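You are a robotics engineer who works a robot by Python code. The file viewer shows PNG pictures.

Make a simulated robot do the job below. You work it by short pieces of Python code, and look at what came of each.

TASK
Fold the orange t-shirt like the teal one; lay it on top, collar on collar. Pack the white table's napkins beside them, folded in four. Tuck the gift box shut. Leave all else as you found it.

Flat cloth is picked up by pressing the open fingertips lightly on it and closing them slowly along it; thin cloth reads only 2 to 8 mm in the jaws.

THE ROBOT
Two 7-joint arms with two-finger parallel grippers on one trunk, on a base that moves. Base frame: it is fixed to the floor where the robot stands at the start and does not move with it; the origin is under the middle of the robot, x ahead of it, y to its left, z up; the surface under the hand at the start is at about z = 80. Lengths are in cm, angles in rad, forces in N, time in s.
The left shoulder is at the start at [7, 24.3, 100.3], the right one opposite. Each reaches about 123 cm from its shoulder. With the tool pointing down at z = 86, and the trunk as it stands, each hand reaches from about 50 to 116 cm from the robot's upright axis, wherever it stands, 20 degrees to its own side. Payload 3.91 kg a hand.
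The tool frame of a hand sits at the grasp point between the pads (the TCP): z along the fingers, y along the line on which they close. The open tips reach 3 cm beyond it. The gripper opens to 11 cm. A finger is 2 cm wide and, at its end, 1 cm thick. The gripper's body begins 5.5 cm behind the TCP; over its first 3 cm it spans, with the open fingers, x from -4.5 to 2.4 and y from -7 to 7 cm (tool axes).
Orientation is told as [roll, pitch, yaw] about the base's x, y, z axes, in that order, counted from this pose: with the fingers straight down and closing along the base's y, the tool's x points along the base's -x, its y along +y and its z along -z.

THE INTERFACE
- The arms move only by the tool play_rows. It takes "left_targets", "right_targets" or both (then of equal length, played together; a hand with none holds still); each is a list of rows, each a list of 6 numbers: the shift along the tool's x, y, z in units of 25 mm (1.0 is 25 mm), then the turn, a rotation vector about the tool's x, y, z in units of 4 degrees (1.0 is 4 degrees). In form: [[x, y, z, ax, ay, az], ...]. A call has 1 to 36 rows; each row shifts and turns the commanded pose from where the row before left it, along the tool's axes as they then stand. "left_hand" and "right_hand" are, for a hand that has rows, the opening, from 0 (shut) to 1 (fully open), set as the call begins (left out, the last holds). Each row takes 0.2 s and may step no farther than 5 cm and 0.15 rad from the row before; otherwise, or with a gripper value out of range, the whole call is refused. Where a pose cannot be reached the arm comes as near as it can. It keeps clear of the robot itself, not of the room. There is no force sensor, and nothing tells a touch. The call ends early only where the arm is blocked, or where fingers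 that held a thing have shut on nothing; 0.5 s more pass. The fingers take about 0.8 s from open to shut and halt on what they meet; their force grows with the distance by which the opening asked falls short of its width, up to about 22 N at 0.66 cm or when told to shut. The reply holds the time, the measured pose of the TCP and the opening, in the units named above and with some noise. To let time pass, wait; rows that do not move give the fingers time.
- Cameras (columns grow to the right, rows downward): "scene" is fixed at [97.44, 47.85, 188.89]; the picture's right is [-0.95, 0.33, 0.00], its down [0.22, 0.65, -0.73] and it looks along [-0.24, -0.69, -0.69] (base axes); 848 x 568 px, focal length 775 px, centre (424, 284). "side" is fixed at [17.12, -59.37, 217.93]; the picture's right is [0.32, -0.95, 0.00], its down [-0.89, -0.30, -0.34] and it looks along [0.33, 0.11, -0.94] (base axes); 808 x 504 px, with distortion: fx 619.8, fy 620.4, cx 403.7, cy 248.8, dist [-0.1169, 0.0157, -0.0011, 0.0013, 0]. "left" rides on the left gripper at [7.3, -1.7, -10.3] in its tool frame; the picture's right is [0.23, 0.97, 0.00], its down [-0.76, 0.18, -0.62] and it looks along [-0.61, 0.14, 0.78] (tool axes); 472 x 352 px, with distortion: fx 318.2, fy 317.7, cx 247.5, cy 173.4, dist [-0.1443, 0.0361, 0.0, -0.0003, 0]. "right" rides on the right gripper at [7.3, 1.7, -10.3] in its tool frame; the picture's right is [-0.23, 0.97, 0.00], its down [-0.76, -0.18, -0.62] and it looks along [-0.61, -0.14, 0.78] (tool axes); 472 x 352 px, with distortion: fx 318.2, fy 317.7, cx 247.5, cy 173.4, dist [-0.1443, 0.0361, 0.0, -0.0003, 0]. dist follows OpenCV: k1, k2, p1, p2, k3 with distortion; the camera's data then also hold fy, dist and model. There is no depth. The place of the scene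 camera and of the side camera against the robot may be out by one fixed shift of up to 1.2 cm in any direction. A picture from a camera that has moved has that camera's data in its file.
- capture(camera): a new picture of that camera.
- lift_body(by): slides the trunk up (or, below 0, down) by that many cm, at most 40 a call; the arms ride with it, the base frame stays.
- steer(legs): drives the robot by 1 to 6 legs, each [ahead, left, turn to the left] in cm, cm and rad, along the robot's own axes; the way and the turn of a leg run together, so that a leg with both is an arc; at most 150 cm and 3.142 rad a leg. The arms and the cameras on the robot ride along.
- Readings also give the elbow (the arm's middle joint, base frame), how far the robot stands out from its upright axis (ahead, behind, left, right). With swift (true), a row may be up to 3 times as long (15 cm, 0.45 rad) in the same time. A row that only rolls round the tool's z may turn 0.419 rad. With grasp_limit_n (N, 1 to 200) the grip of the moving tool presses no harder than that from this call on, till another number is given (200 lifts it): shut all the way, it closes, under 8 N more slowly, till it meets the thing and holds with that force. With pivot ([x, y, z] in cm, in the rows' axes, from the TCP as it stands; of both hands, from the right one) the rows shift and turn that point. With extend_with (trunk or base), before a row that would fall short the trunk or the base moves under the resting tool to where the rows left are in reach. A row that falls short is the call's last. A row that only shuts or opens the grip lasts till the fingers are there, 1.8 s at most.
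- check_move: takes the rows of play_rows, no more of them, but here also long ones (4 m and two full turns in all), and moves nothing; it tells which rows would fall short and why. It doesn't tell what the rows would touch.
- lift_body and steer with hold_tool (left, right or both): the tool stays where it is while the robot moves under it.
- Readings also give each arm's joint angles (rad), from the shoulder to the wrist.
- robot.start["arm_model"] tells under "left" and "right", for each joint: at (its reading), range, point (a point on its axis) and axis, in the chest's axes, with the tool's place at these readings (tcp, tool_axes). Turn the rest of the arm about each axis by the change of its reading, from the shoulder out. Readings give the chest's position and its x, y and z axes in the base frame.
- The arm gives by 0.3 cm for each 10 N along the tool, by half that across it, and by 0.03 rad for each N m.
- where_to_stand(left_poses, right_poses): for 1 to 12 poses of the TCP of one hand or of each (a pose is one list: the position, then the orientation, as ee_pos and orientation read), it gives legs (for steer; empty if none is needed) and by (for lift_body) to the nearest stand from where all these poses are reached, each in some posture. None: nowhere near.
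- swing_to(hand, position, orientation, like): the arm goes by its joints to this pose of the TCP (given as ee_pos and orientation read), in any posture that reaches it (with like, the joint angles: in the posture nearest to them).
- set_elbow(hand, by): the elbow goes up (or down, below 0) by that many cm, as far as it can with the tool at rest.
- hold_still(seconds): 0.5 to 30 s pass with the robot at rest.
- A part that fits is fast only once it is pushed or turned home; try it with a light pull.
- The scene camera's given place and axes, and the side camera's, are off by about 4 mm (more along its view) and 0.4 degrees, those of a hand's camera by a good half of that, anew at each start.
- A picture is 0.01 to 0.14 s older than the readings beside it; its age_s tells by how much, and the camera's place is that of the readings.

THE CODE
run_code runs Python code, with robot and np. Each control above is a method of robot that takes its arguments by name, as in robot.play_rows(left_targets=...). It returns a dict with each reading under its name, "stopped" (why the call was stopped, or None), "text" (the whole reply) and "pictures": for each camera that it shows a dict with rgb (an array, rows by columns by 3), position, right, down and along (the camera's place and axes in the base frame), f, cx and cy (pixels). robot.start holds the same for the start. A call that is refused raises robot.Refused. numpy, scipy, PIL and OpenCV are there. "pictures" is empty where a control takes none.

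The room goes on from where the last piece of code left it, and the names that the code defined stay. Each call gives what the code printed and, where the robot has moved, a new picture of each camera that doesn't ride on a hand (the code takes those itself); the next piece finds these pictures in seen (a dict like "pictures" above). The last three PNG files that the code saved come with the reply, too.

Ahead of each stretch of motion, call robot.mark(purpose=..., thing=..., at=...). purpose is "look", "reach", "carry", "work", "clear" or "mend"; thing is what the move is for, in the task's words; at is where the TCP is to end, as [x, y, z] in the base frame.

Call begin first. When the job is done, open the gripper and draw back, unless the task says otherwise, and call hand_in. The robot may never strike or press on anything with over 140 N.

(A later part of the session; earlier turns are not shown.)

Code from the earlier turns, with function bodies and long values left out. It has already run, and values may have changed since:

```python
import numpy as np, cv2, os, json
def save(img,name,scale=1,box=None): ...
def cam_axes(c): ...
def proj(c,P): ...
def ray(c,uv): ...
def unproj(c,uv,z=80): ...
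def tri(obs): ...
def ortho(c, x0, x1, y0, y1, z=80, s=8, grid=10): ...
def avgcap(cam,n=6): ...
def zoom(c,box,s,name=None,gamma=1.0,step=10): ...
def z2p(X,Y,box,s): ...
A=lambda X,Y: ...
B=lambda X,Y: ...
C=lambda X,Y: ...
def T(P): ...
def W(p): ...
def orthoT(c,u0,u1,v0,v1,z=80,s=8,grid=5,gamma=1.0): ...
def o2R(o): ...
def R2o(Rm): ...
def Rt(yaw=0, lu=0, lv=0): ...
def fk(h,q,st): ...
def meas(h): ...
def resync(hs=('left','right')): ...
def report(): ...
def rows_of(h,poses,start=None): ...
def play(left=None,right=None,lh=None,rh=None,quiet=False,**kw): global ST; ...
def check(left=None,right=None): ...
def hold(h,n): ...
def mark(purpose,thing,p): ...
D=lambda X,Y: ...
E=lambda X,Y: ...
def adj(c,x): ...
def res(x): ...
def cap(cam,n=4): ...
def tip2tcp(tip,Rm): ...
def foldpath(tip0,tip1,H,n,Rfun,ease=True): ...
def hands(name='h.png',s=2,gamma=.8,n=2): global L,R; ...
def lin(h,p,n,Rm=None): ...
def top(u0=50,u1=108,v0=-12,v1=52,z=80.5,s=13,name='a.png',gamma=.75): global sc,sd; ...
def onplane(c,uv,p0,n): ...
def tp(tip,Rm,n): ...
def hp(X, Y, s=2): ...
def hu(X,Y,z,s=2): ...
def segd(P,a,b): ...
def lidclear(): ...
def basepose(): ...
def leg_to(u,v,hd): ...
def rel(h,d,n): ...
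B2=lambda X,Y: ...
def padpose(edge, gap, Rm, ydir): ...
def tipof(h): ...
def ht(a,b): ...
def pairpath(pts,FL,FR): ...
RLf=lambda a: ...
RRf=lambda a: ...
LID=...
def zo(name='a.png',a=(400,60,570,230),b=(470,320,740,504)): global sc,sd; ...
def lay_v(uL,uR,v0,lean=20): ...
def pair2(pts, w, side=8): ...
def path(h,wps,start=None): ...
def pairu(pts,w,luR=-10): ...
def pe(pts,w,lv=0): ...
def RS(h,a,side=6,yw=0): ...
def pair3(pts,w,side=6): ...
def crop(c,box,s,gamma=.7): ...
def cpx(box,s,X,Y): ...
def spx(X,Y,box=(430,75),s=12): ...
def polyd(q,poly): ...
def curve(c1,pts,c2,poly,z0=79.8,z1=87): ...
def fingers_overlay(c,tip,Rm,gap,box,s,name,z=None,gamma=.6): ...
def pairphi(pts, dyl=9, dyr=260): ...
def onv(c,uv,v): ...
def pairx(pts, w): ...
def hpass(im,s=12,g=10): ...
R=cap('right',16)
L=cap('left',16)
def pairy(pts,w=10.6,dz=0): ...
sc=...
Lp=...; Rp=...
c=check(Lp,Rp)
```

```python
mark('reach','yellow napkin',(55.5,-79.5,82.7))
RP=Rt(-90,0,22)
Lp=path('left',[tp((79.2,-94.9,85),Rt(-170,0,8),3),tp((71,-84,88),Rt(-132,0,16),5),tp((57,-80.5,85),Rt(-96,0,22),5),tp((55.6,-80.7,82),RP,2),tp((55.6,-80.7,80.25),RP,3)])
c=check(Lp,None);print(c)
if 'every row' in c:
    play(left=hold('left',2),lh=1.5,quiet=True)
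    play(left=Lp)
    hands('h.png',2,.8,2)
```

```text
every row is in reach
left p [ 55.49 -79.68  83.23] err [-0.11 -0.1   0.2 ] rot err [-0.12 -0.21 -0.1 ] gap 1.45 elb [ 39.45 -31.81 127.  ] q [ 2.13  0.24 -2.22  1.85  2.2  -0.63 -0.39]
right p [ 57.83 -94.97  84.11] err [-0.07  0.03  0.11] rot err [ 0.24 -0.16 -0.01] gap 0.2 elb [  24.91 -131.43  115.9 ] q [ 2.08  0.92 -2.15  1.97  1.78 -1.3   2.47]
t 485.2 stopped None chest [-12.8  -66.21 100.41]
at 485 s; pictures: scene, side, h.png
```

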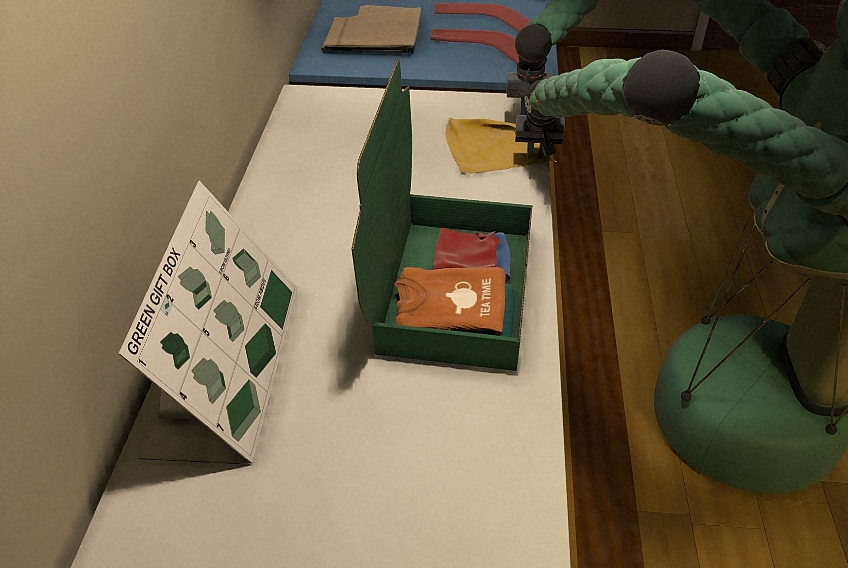

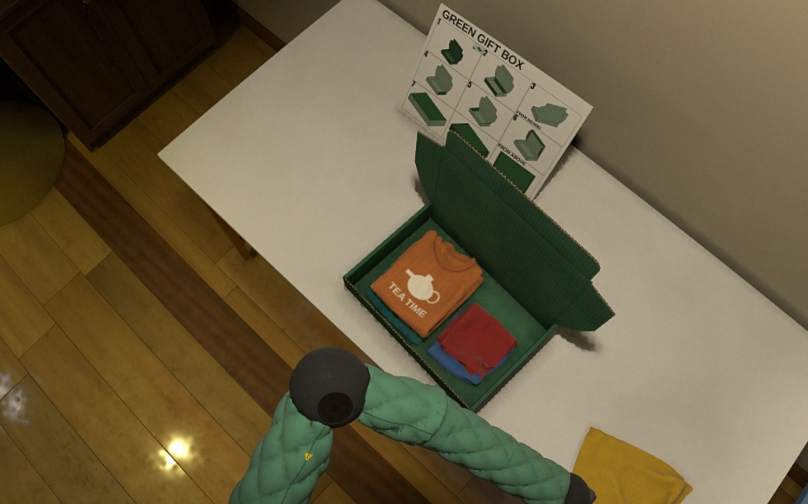

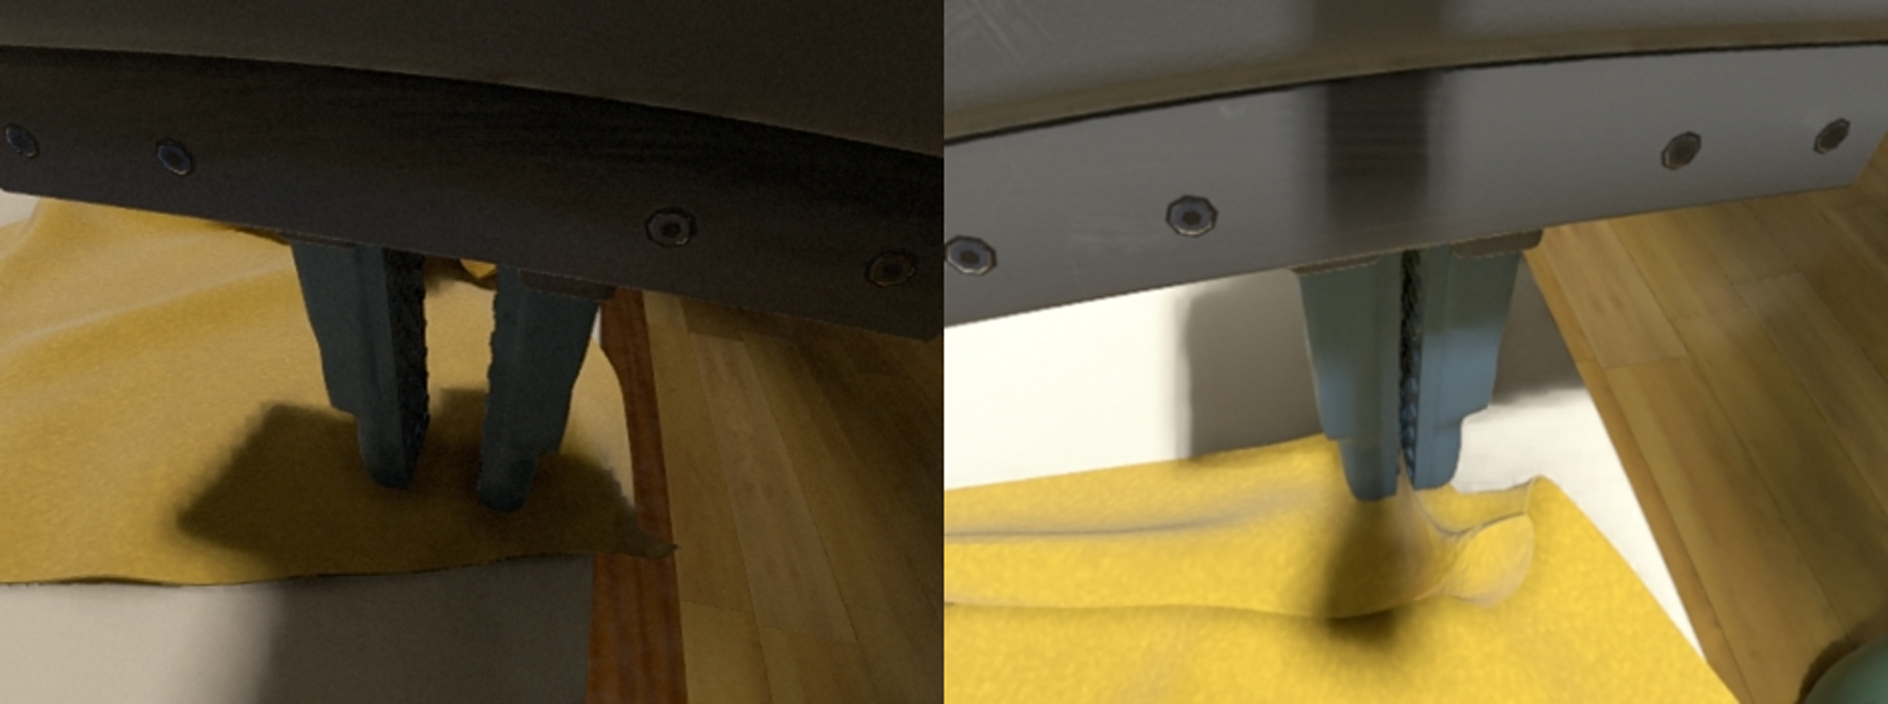

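```python
mark('work','yellow napkin',(60,-101.5,84))
Lp=path('left',[tp((55.6,-80.7,80.02),RP,2),tp((55.6,-80.7,80.02),RP,8)])
Rp=hold('right',2)+path('right',[tp((58.8,-98,81.6),Rt(-80,0,-5),4),tp((59.9,-101.2,81.1),Rt(-73,0,-8),4)])
c=check(Lp,Rp);print(c)
if 'every row' in c:
    play(Lp,Rp)
    hands('h.png',2,.8,2)
    top(48,86,-108,-68,80.3,20,'c.png')
```

```text
every row is in reach
left p [ 55.49 -79.69  83.22] err [-0.11 -0.11  0.42] rot err [-0.23 -0.21 -0.1 ] gap 1.45 elb [ 39.54 -31.76 126.9 ] q [ 2.13  0.24 -2.22  1.85  2.2  -0.63 -0.39]
right p [  59.83 -101.59   84.12] err [-0.07  0.03  0.05] rot err [ 0.46 -0.03 -0.07] gap 0.2 elb [  20.75 -135.36  112.4 ] q [ 2.04  1.04 -2.11  1.89  1.85 -1.28  2.01]
t 488.2 stopped None chest [-12.87 -66.25 100.47]
at 488 s; pictures: scene, side, h.png, c.png
```

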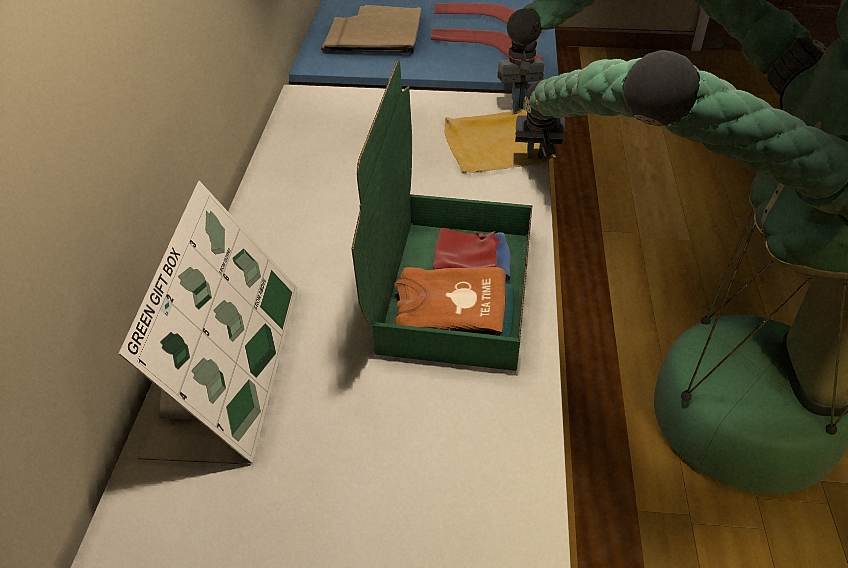

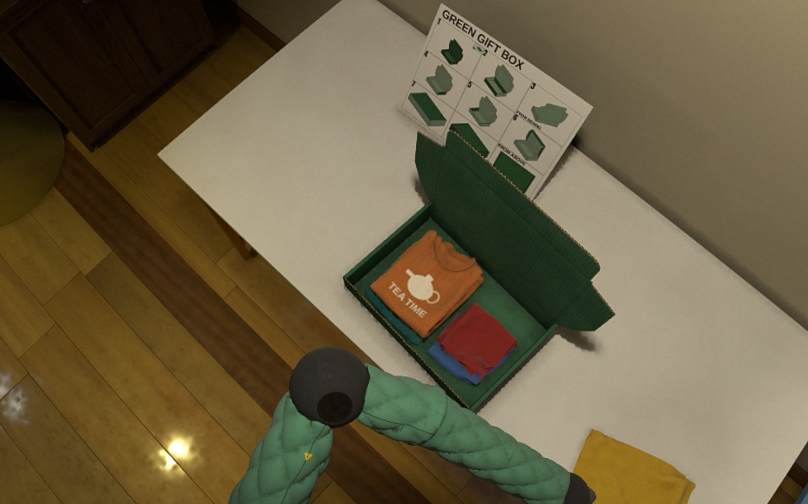

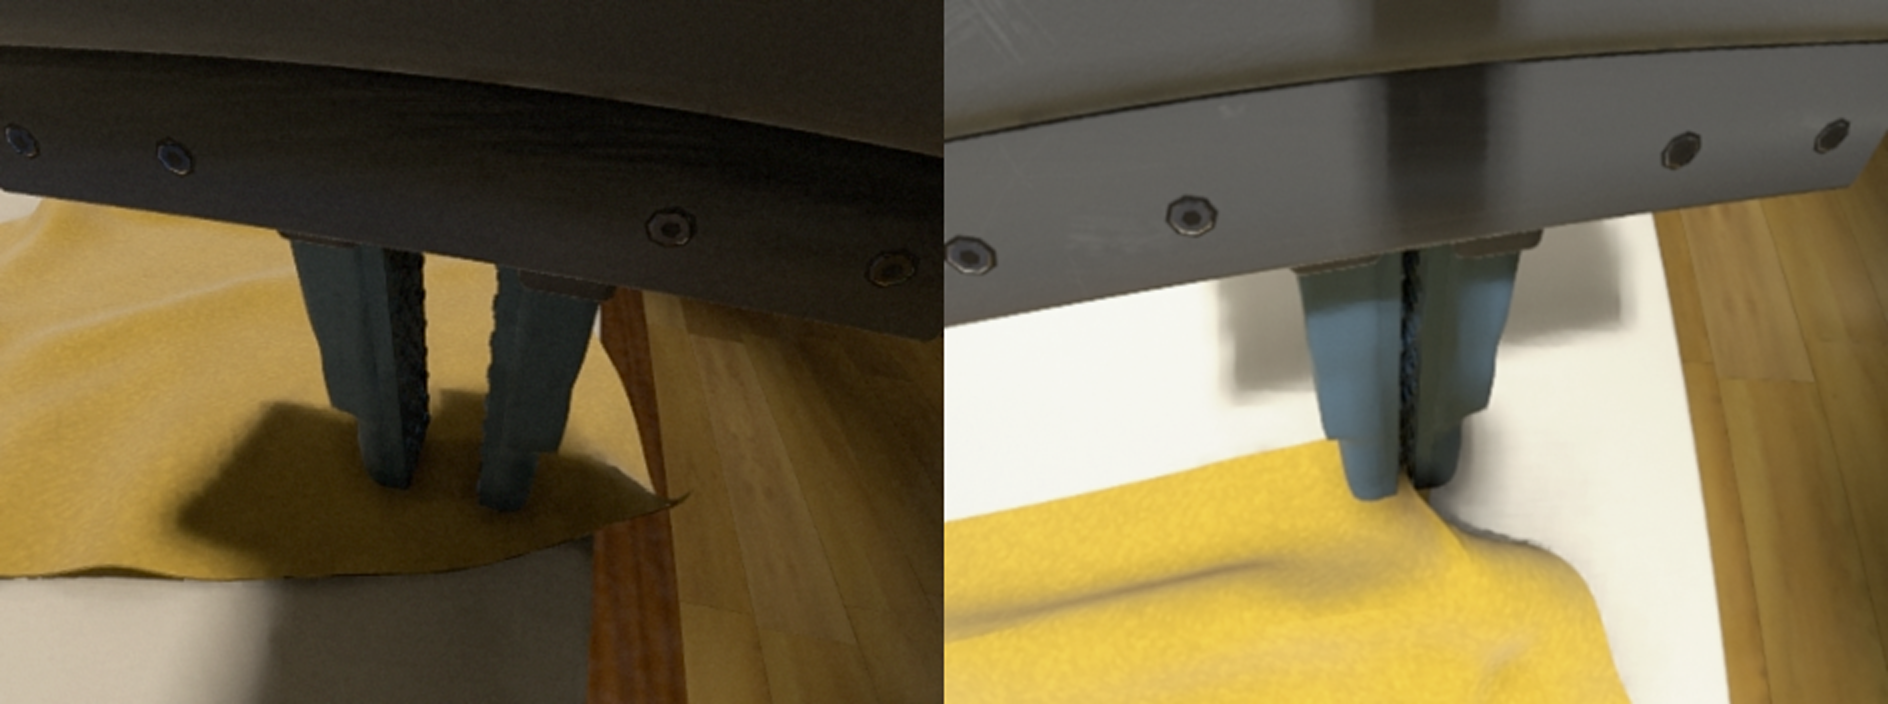

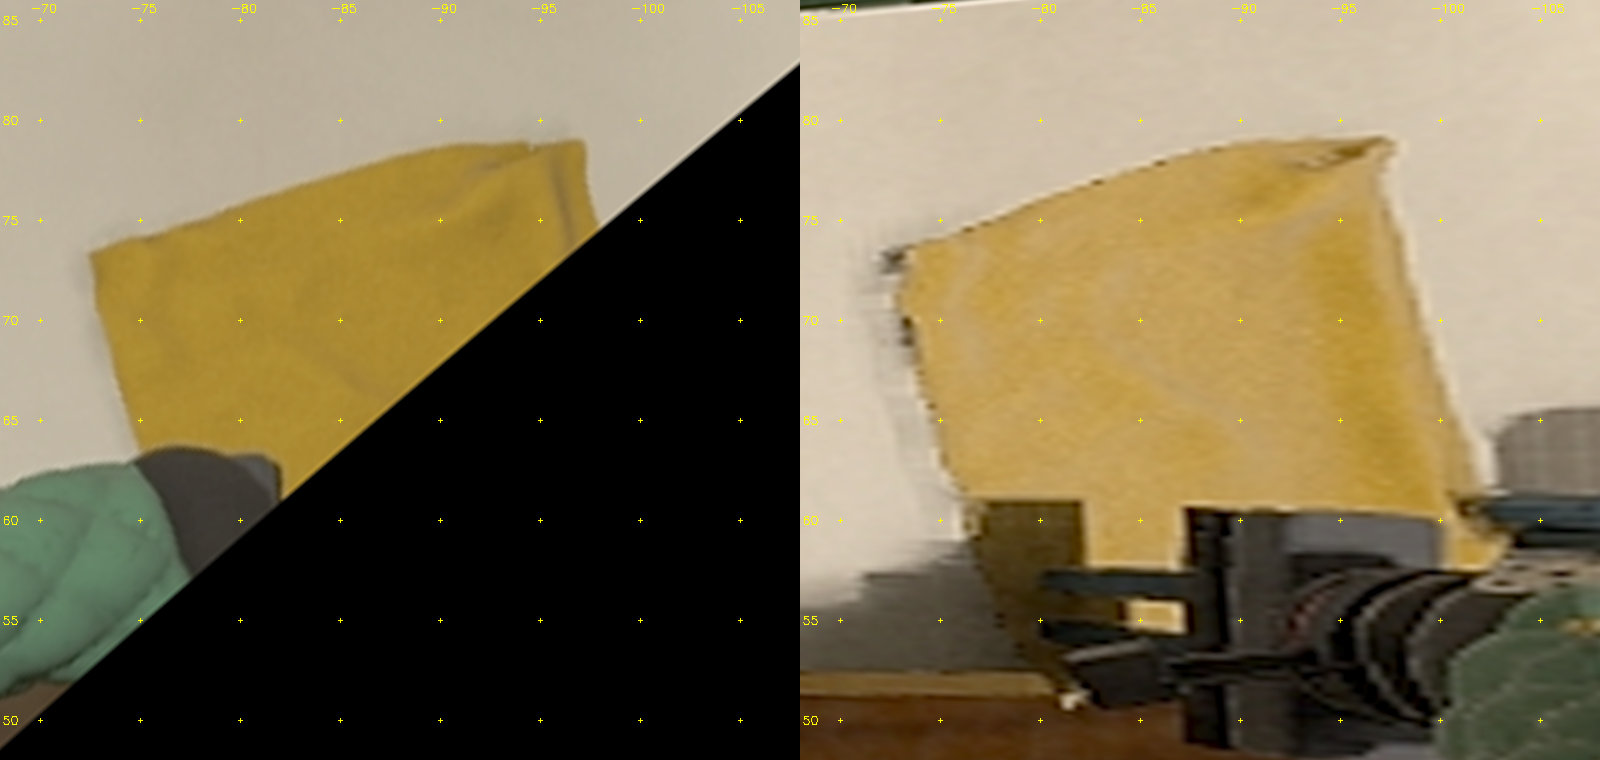

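```python
mark('work','yellow napkin',(56.5,-102.5,83.5))
Rs=Rt(-73,0,0)
play(right=path('right',[tp((59.9,-101.2,80.7),Rt(-73,0,-4),3)]),rh=1.3,quiet=True)
Rp=path('right',[tp((58.3,-101.8,80.45),Rs,3),tp((56,-102.6,80.5),Rs,3),tp((55,-101,85),Rt(-62,0,0),3),tp((54.8,-93,88),Rt(15,0,0),10)])
Lp=hold('left',6)+path('left',[tp((56.5,-79,85),Rt(-100,0,18),3),tp((66,-79,89),Rt(-135,0,8),5),tp((75,-84,88),Rt(-165,0,0),5)])
c=check(Lp,Rp);print(c)
if 'every row' in c:
    play(Lp[:8],Rp[:8],quiet=True)
    mark('reach','yellow napkin',(55,-91.5,83))
    play(Lp[8:],Rp[8:],lh=3.6,rh=3.6)
    hands('h.png',2,.8,3)
    top(48,86,-108,-68,80.3,20,'c.png')
```

```text
every row is in reach
left p [ 74.79 -84.06  91.17] err [-0.21 -0.06  0.17] rot err [-0.17  0.19 -0.2 ] gap 3.56 elb [ 44.   -44.01 119.3 ] q [ 1.95  0.02 -2.    1.15  2.1  -1.36 -1.89]
right p [ 54.76 -92.91  91.07] err [-0.04  0.09  0.07] rot err [ 0.38 -0.31  0.18] gap 3.6 elb [  23.53 -132.26  116.2 ] q [ 2.09  0.95 -2.    2.03  1.83 -1.44  0.73]
t 494.8 stopped None chest [-12.69 -66.32 100.45]
at 495 s; pictures: scene, side, h.png, c.png
```

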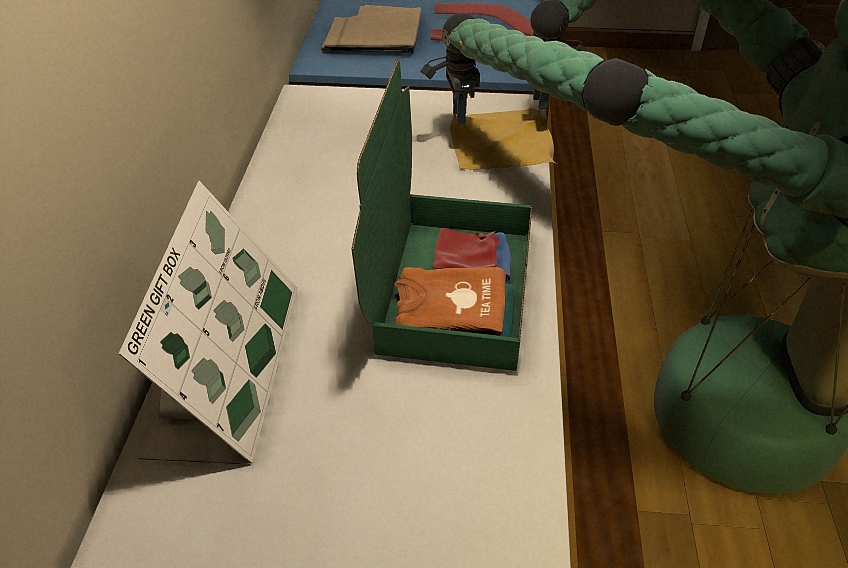

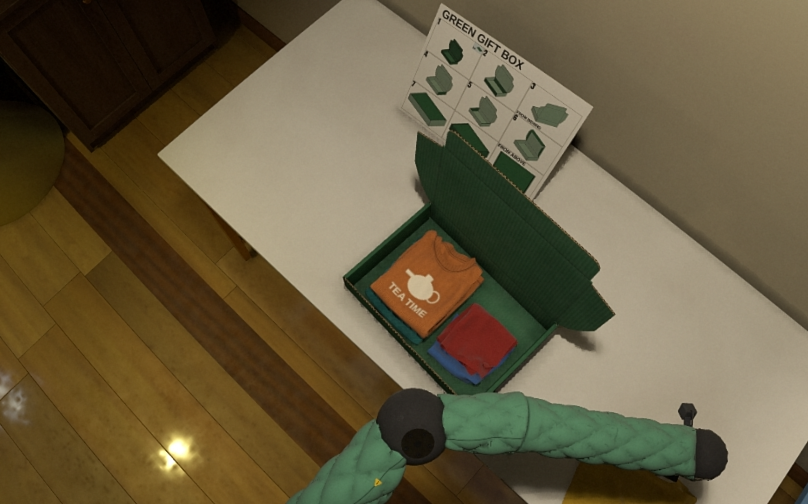

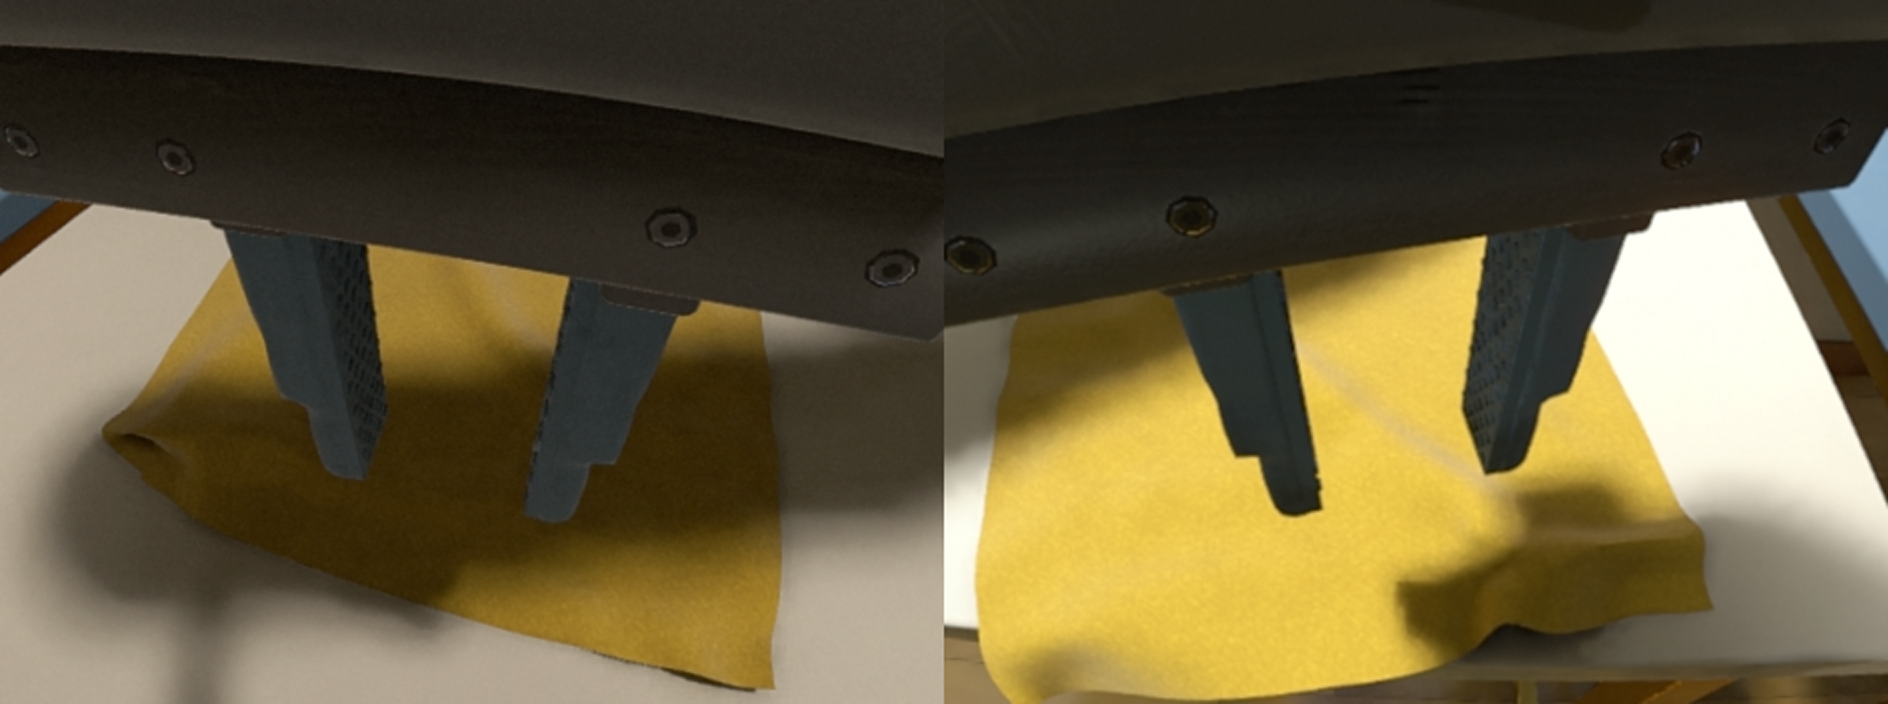

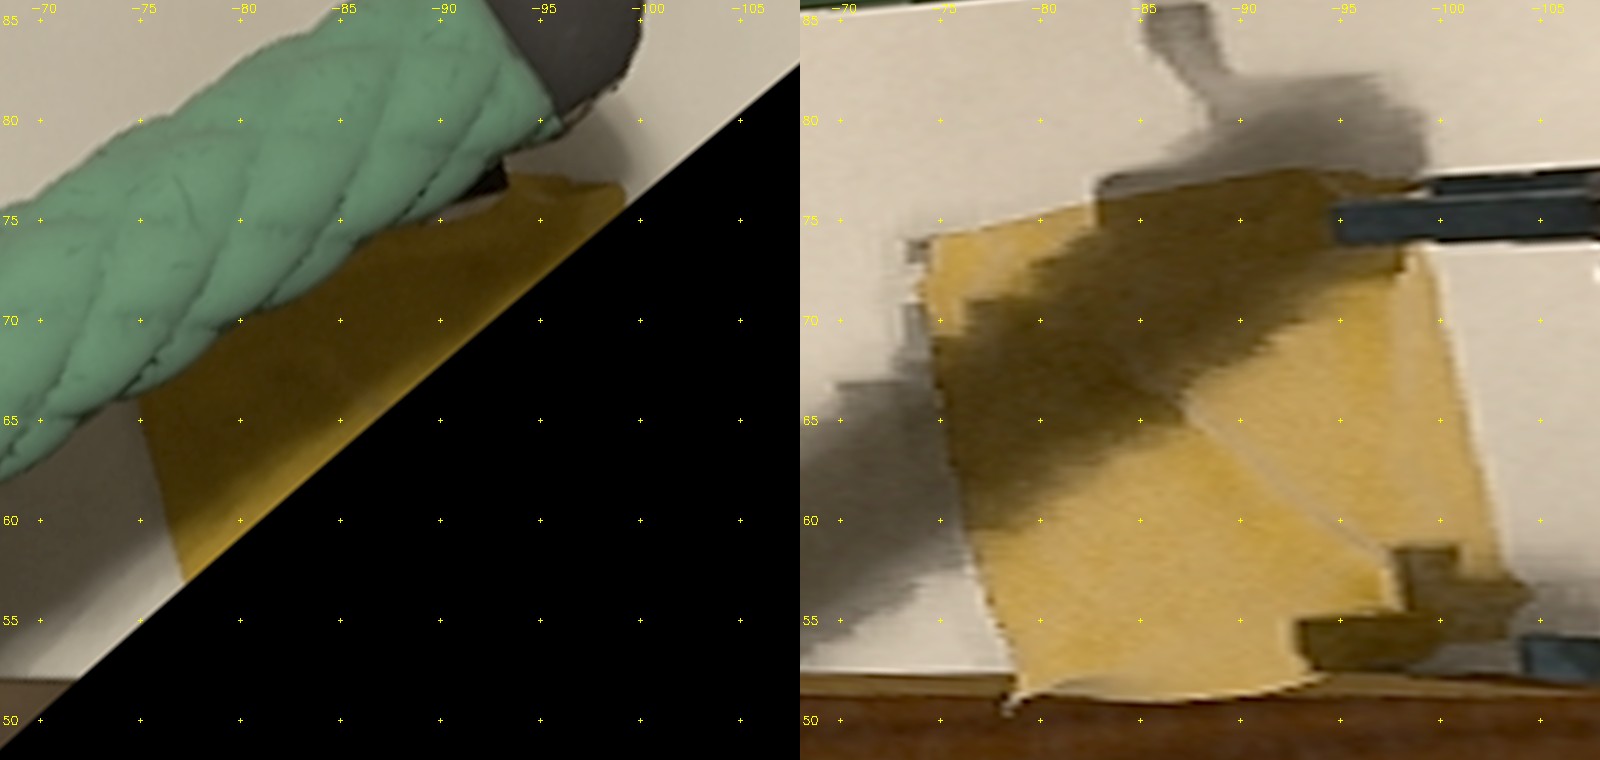

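```python
print('A',hu(104,432,80.8),'B',hu(774,689,80.5),'far edge',hu(200,526,80.2),hu(450,612,80.2),hu(640,662,80.2))
print('C',hu(1712,608,80.3),'near edge',hu(1560,634,80.3),hu(1450,662,80.3),hu(1250,697,80.2),'D side',hu(980,650,80.2),hu(1012,703,80.2),hu(1000,395,80.2))
print('-v edge',hu(1596,333,80.2),hu(1680,510,80.2),hu(232,265,80.2),hu(140,395,80.3),' +v edge',hu(762,312,80.2),hu(781,550,80.2))
save(np.hstack([orthoT(L,48,84,-108,-70,z=80.3,s=20,gamma=.5),orthoT(R,48,84,-108,-70,z=80.3,s=20,gamma=1.0)]),'e.png')
```

```text
A [ 76.62 -98.46  80.8 ] B [ 73.72 -73.06  80.5 ] far edge [ 77.6  -92.71  80.2 ] [ 75.96 -83.36  80.2 ] [ 74.66 -77.2   80.2 ]
C [  53.67 -103.71   80.3 ] near edge [ 52.86 -98.41  80.3 ] [ 51.94 -94.84  80.3 ] [ 50.64 -88.68  80.2 ] D side [ 51.28 -79.28  80.2 ] [ 49.77 -81.02  80.2 ] [ 61.65 -75.74  80.2 ]
-v edge [  65.91 -101.63   80.2 ] [  57.35 -103.42   80.2 ] [  66.33 -100.58   80.2 ] [ 74.4  -98.86  80.3 ]  +v edge [ 57.23 -76.67  80.2 ] [ 68.76 -73.75  80.2 ]
at 495 s; pictures: e.png
```

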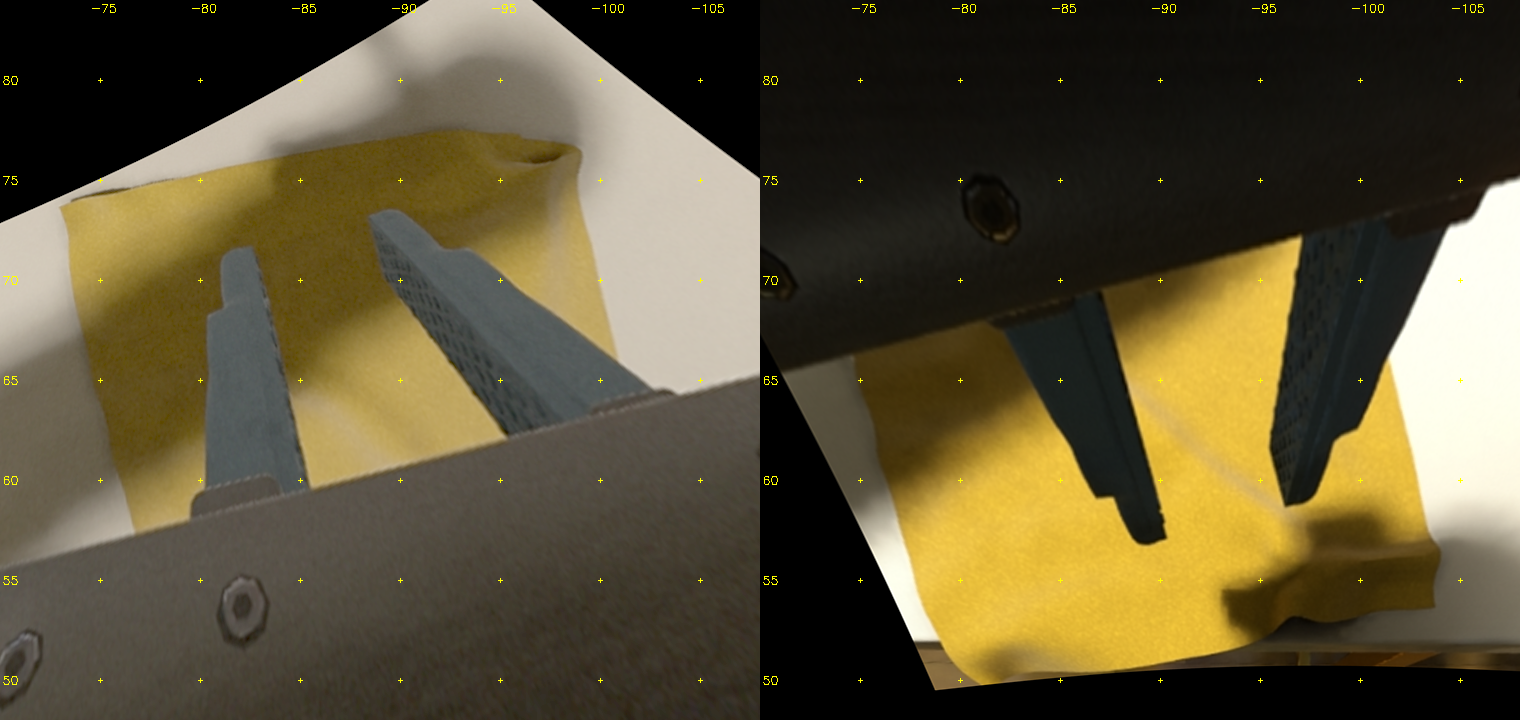

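```python
RLm=Rt(-166,0,0);RRm=Rt(14,0,0)
mark('reach','yellow napkin',(75.1,-85.7,82.8))
Lp=path('left',[tp((75.2,-85.6,82.5),RLm,3),tp((75.2,-85.65,79.8),RLm,3)])
Rp=path('right',[tp((53.9,-91.1,82.5),RRm,3),tp((53.9,-91.05,79.8),RRm,3)])
c=check(Lp,Rp);print(c)
if 'every row' in c:
    play(Lp,Rp,quiet=True)
    play(hold('left',12),hold('right',12),lh=0,rh=0,grasp_limit_n=7)
    hands('h.png',2,.7,2)
```

```text
every row is in reach
left p [ 75.02 -85.76  83.1 ] err [-0.18 -0.11  0.3 ] rot err [-0.08 -0.14 -0.12] gap 0.0 elb [ 45.44 -46.   114.69] q [ 1.87 -0.02 -2.03  1.13  2.05 -1.29 -1.89]
right p [ 53.91 -90.94  83.12] err [0.01 0.11 0.32] rot err [ 0.19 -0.07 -0.08] gap 0.2 elb [  25.9  -131.43  113.8 ] q [ 2.01  0.93 -2.05  2.07  1.73 -1.33  0.82]
t 503.8 stopped None chest [-12.78 -66.27 100.45]
at 504 s; pictures: scene, side, h.png
```

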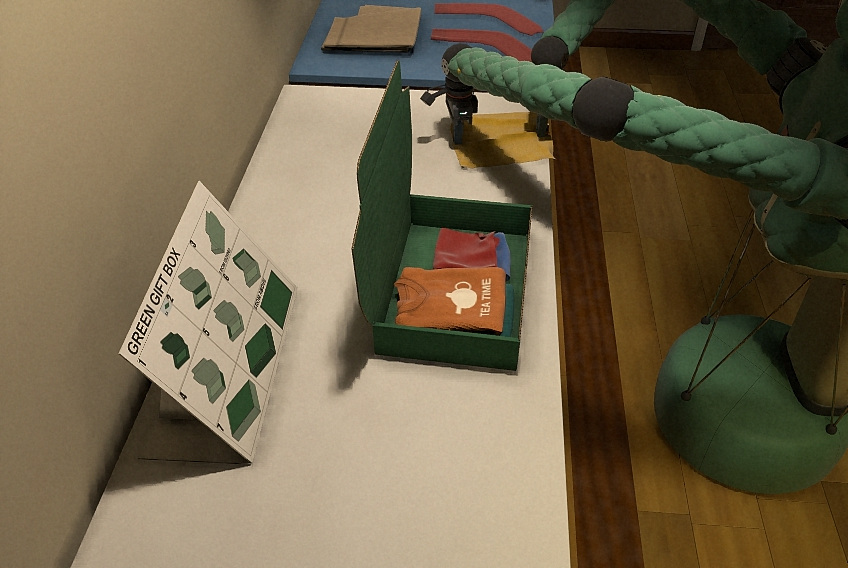

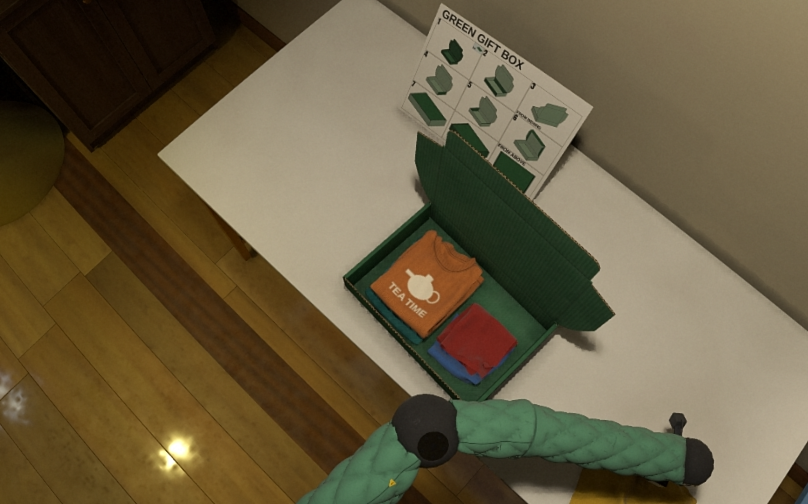

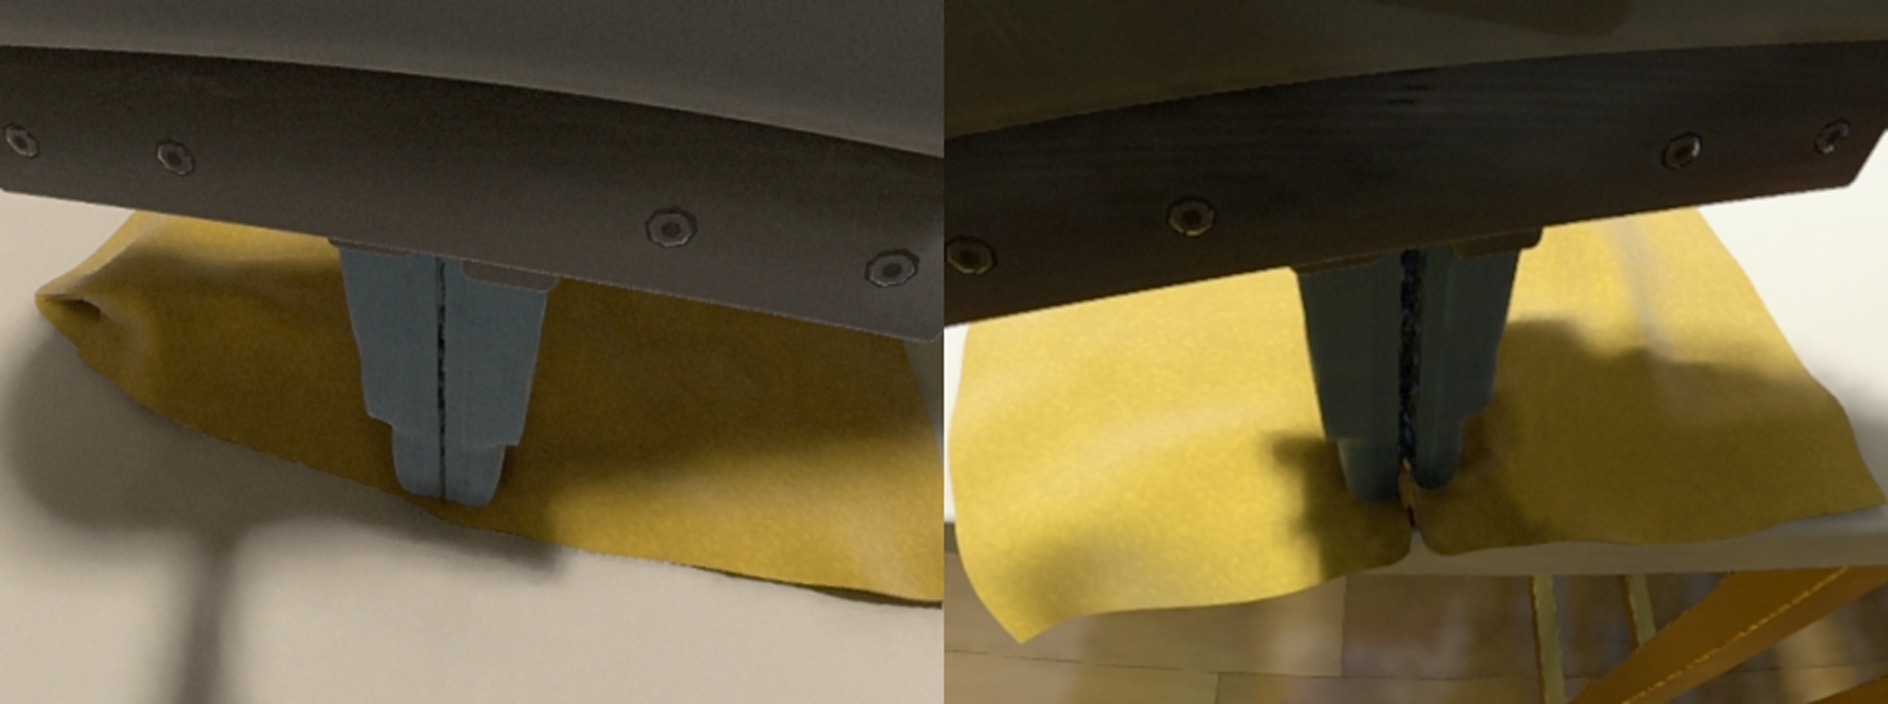

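```python
print('A',hu(38,297,80.8),'edge',hu(560,547,80.2),hu(300,466,80.2),'+v',hu(905,342,80.2),hu(940,425,80.2),'-v',hu(140,212,80.2))
print('R: +v',hu(962,330,80.2),hu(953,430,80.2),'-v',hu(1700,208,80.2),hu(1810,375,80.2))
mark('mend','yellow napkin',(74.8,-85.7,82.6))
play(left=path('left',[tp((75.2,-85.65,80.9),RLm,1)]),quiet=True)
play(left=path('left',[tp((74.9,-85.7,81.0),RLm,3),tp((74.9,-85.7,79.55),RLm,3)]),lh=3.8,grasp_limit_n=200)
play(left=hold('left',12),lh=0,grasp_limit_n=7)
hands('h.png',2,.7,2)
```

```text
A [ 76.28 -98.53  80.8 ] edge [ 76.   -82.52  80.2 ] [ 76.91 -88.68  80.2 ] +v [ 65.92 -75.49  80.2 ] [ 68.58 -74.46  80.2 ] -v [ 71.56 -99.24  80.2 ]
R: +v [ 57.9  -78.21  80.2 ] [ 54.44 -79.55  80.2 ] -v [  63.61 -101.49   80.2 ] [  56.43 -102.5    80.2 ]
left p [ 74.7  -85.79  83.09] err [-0.2  -0.09  0.54] rot err [ 0.03 -0.11 -0.12] gap 3.8 elb [ 45.3  -45.95 114.9 ] q [ 1.87 -0.02 -2.04  1.14  2.05 -1.29 -1.88]
right p [ 53.9  -90.94  83.13] err [-0.    0.11  0.33] rot err [ 0.19 -0.07 -0.08] gap 0.2 elb [  25.9  -131.43  113.8 ] q [ 2.01  0.93 -2.05  2.07  1.73 -1.33  0.82]
t 505.9 stopped None chest [-12.78 -66.27 100.43]
left p [ 74.75 -85.77  83.08] err [-0.15 -0.07  0.53] rot err [-0.15 -0.57 -0.12] gap 0.23 elb [ 45.36 -45.81 114.8 ] q [ 1.87 -0.02 -2.03  1.14  2.04 -1.28 -1.88]
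right p [ 53.9  -90.94  83.12] err [-0.    0.11  0.32] rot err [ 0.19 -0.07 -0.08] gap 0.2 elb [  25.9  -131.43  113.7 ] q [ 2.    0.93 -2.05  2.07  1.73 -1.33  0.82]
t 511.2 stopped None chest [-12.82 -66.25 100.43]
at 511 s; pictures: scene, side, h.png
```

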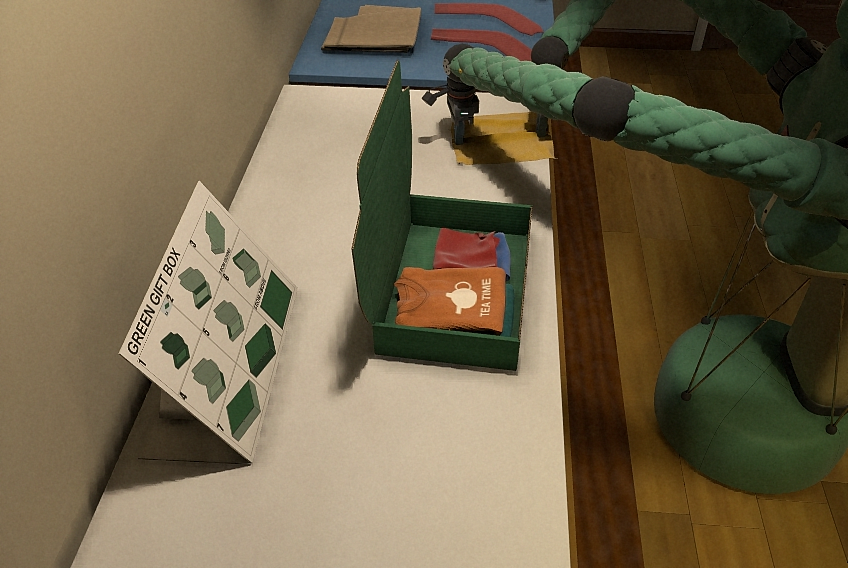

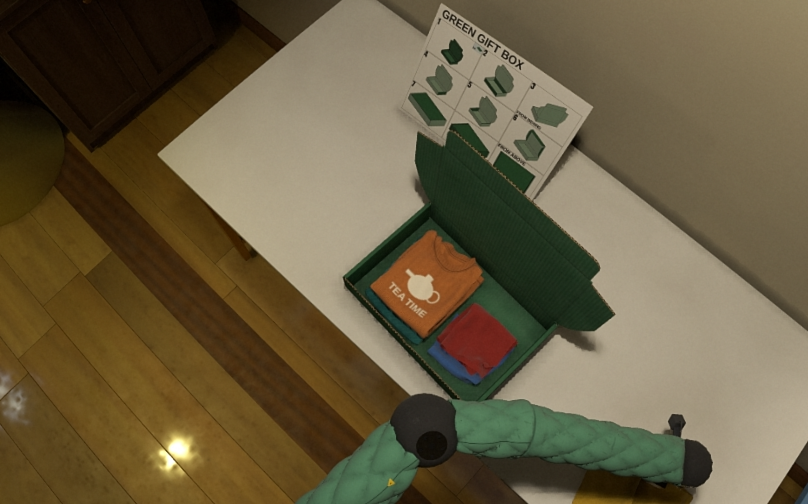

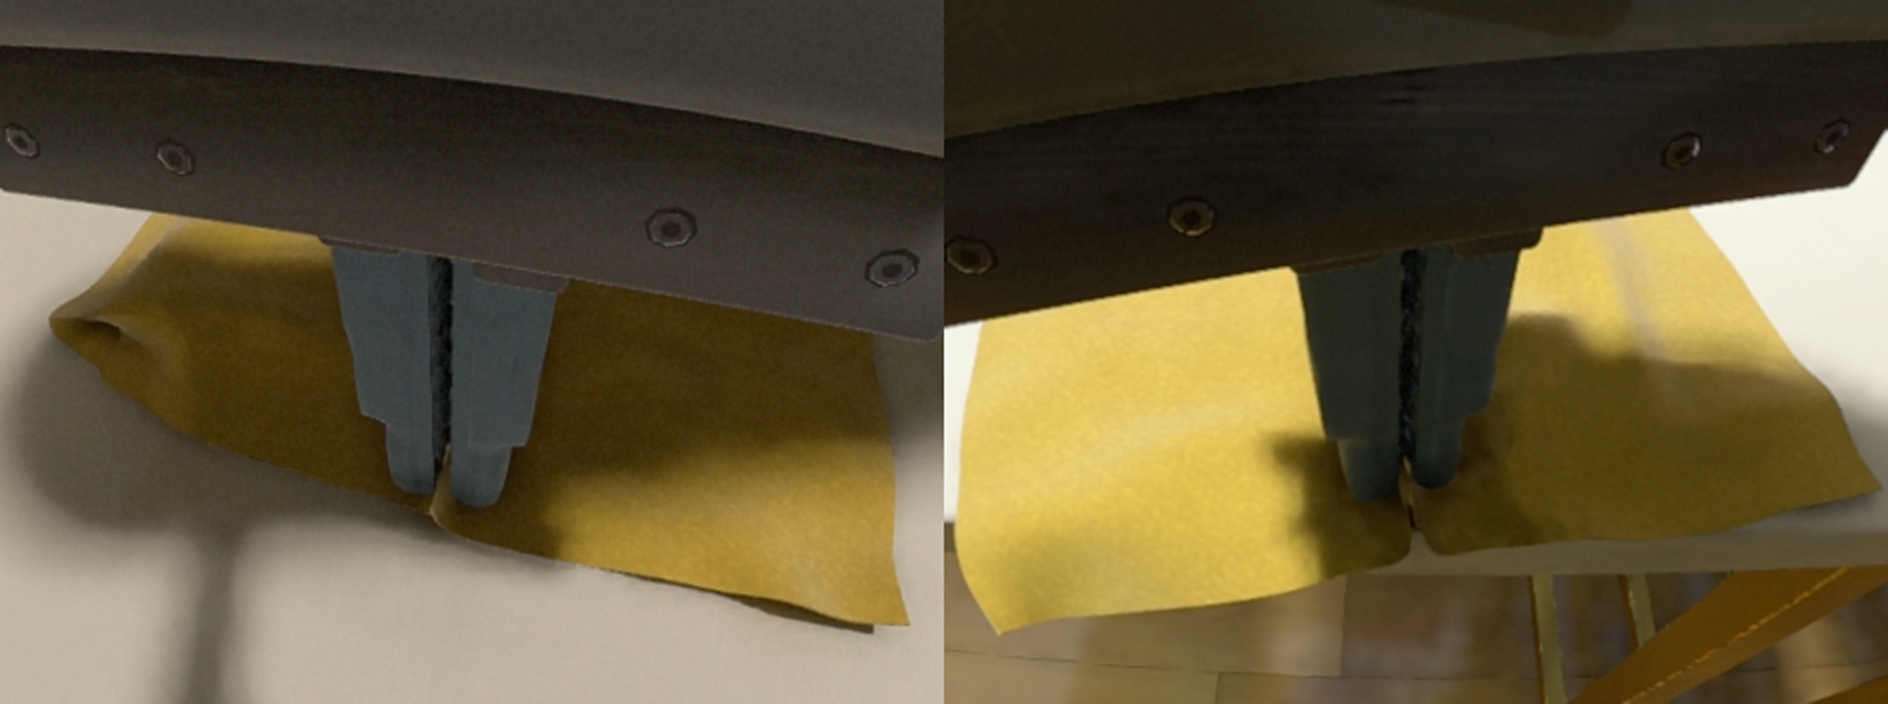

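```python
mark('work','yellow napkin',(73.6,-86,97.2))
La,Ra=pairphi([((64.4,-88.4,84),-165.7,10.8,-166,14,0,3),((64,-88,91),-170,10.8,-170,10,0,4),((62.8,-86.5,94.2),-180,10.8,-180,0,0,4)])
Lp=path('left',La);Rp=path('right',Ra)
c=check(Lp,Rp);print(c)
if 'every row' in c:
    play(Lp,Rp,grasp_limit_n=20)
    hands('h.png',2,.8,2)
    sc=cap('scene',3); zoom(sc,(430,50,590,180),6,'c.png',.7)
```

```text
every row is in reach
left p [ 73.39 -86.64  97.44] err [-0.21 -0.14  0.24] rot err [0.11 0.   0.07] gap 0.2 elb [ 43.21 -45.67 121.2 ] q [ 1.99 -0.01 -1.93  1.11  2.1  -1.45 -2.13]
right p [ 51.88 -86.48  97.35] err [-0.12  0.02  0.15] rot err [ 0.52 -0.17 -0.12] gap 0.2 elb [  25.1  -129.16  120.6 ] q [ 2.17  0.87 -1.96  2.06  1.93 -1.46  1.1 ]
t 513.8 stopped None chest [-12.74 -66.27 100.45]
at 515 s; pictures: scene, side, h.png, c.png
```

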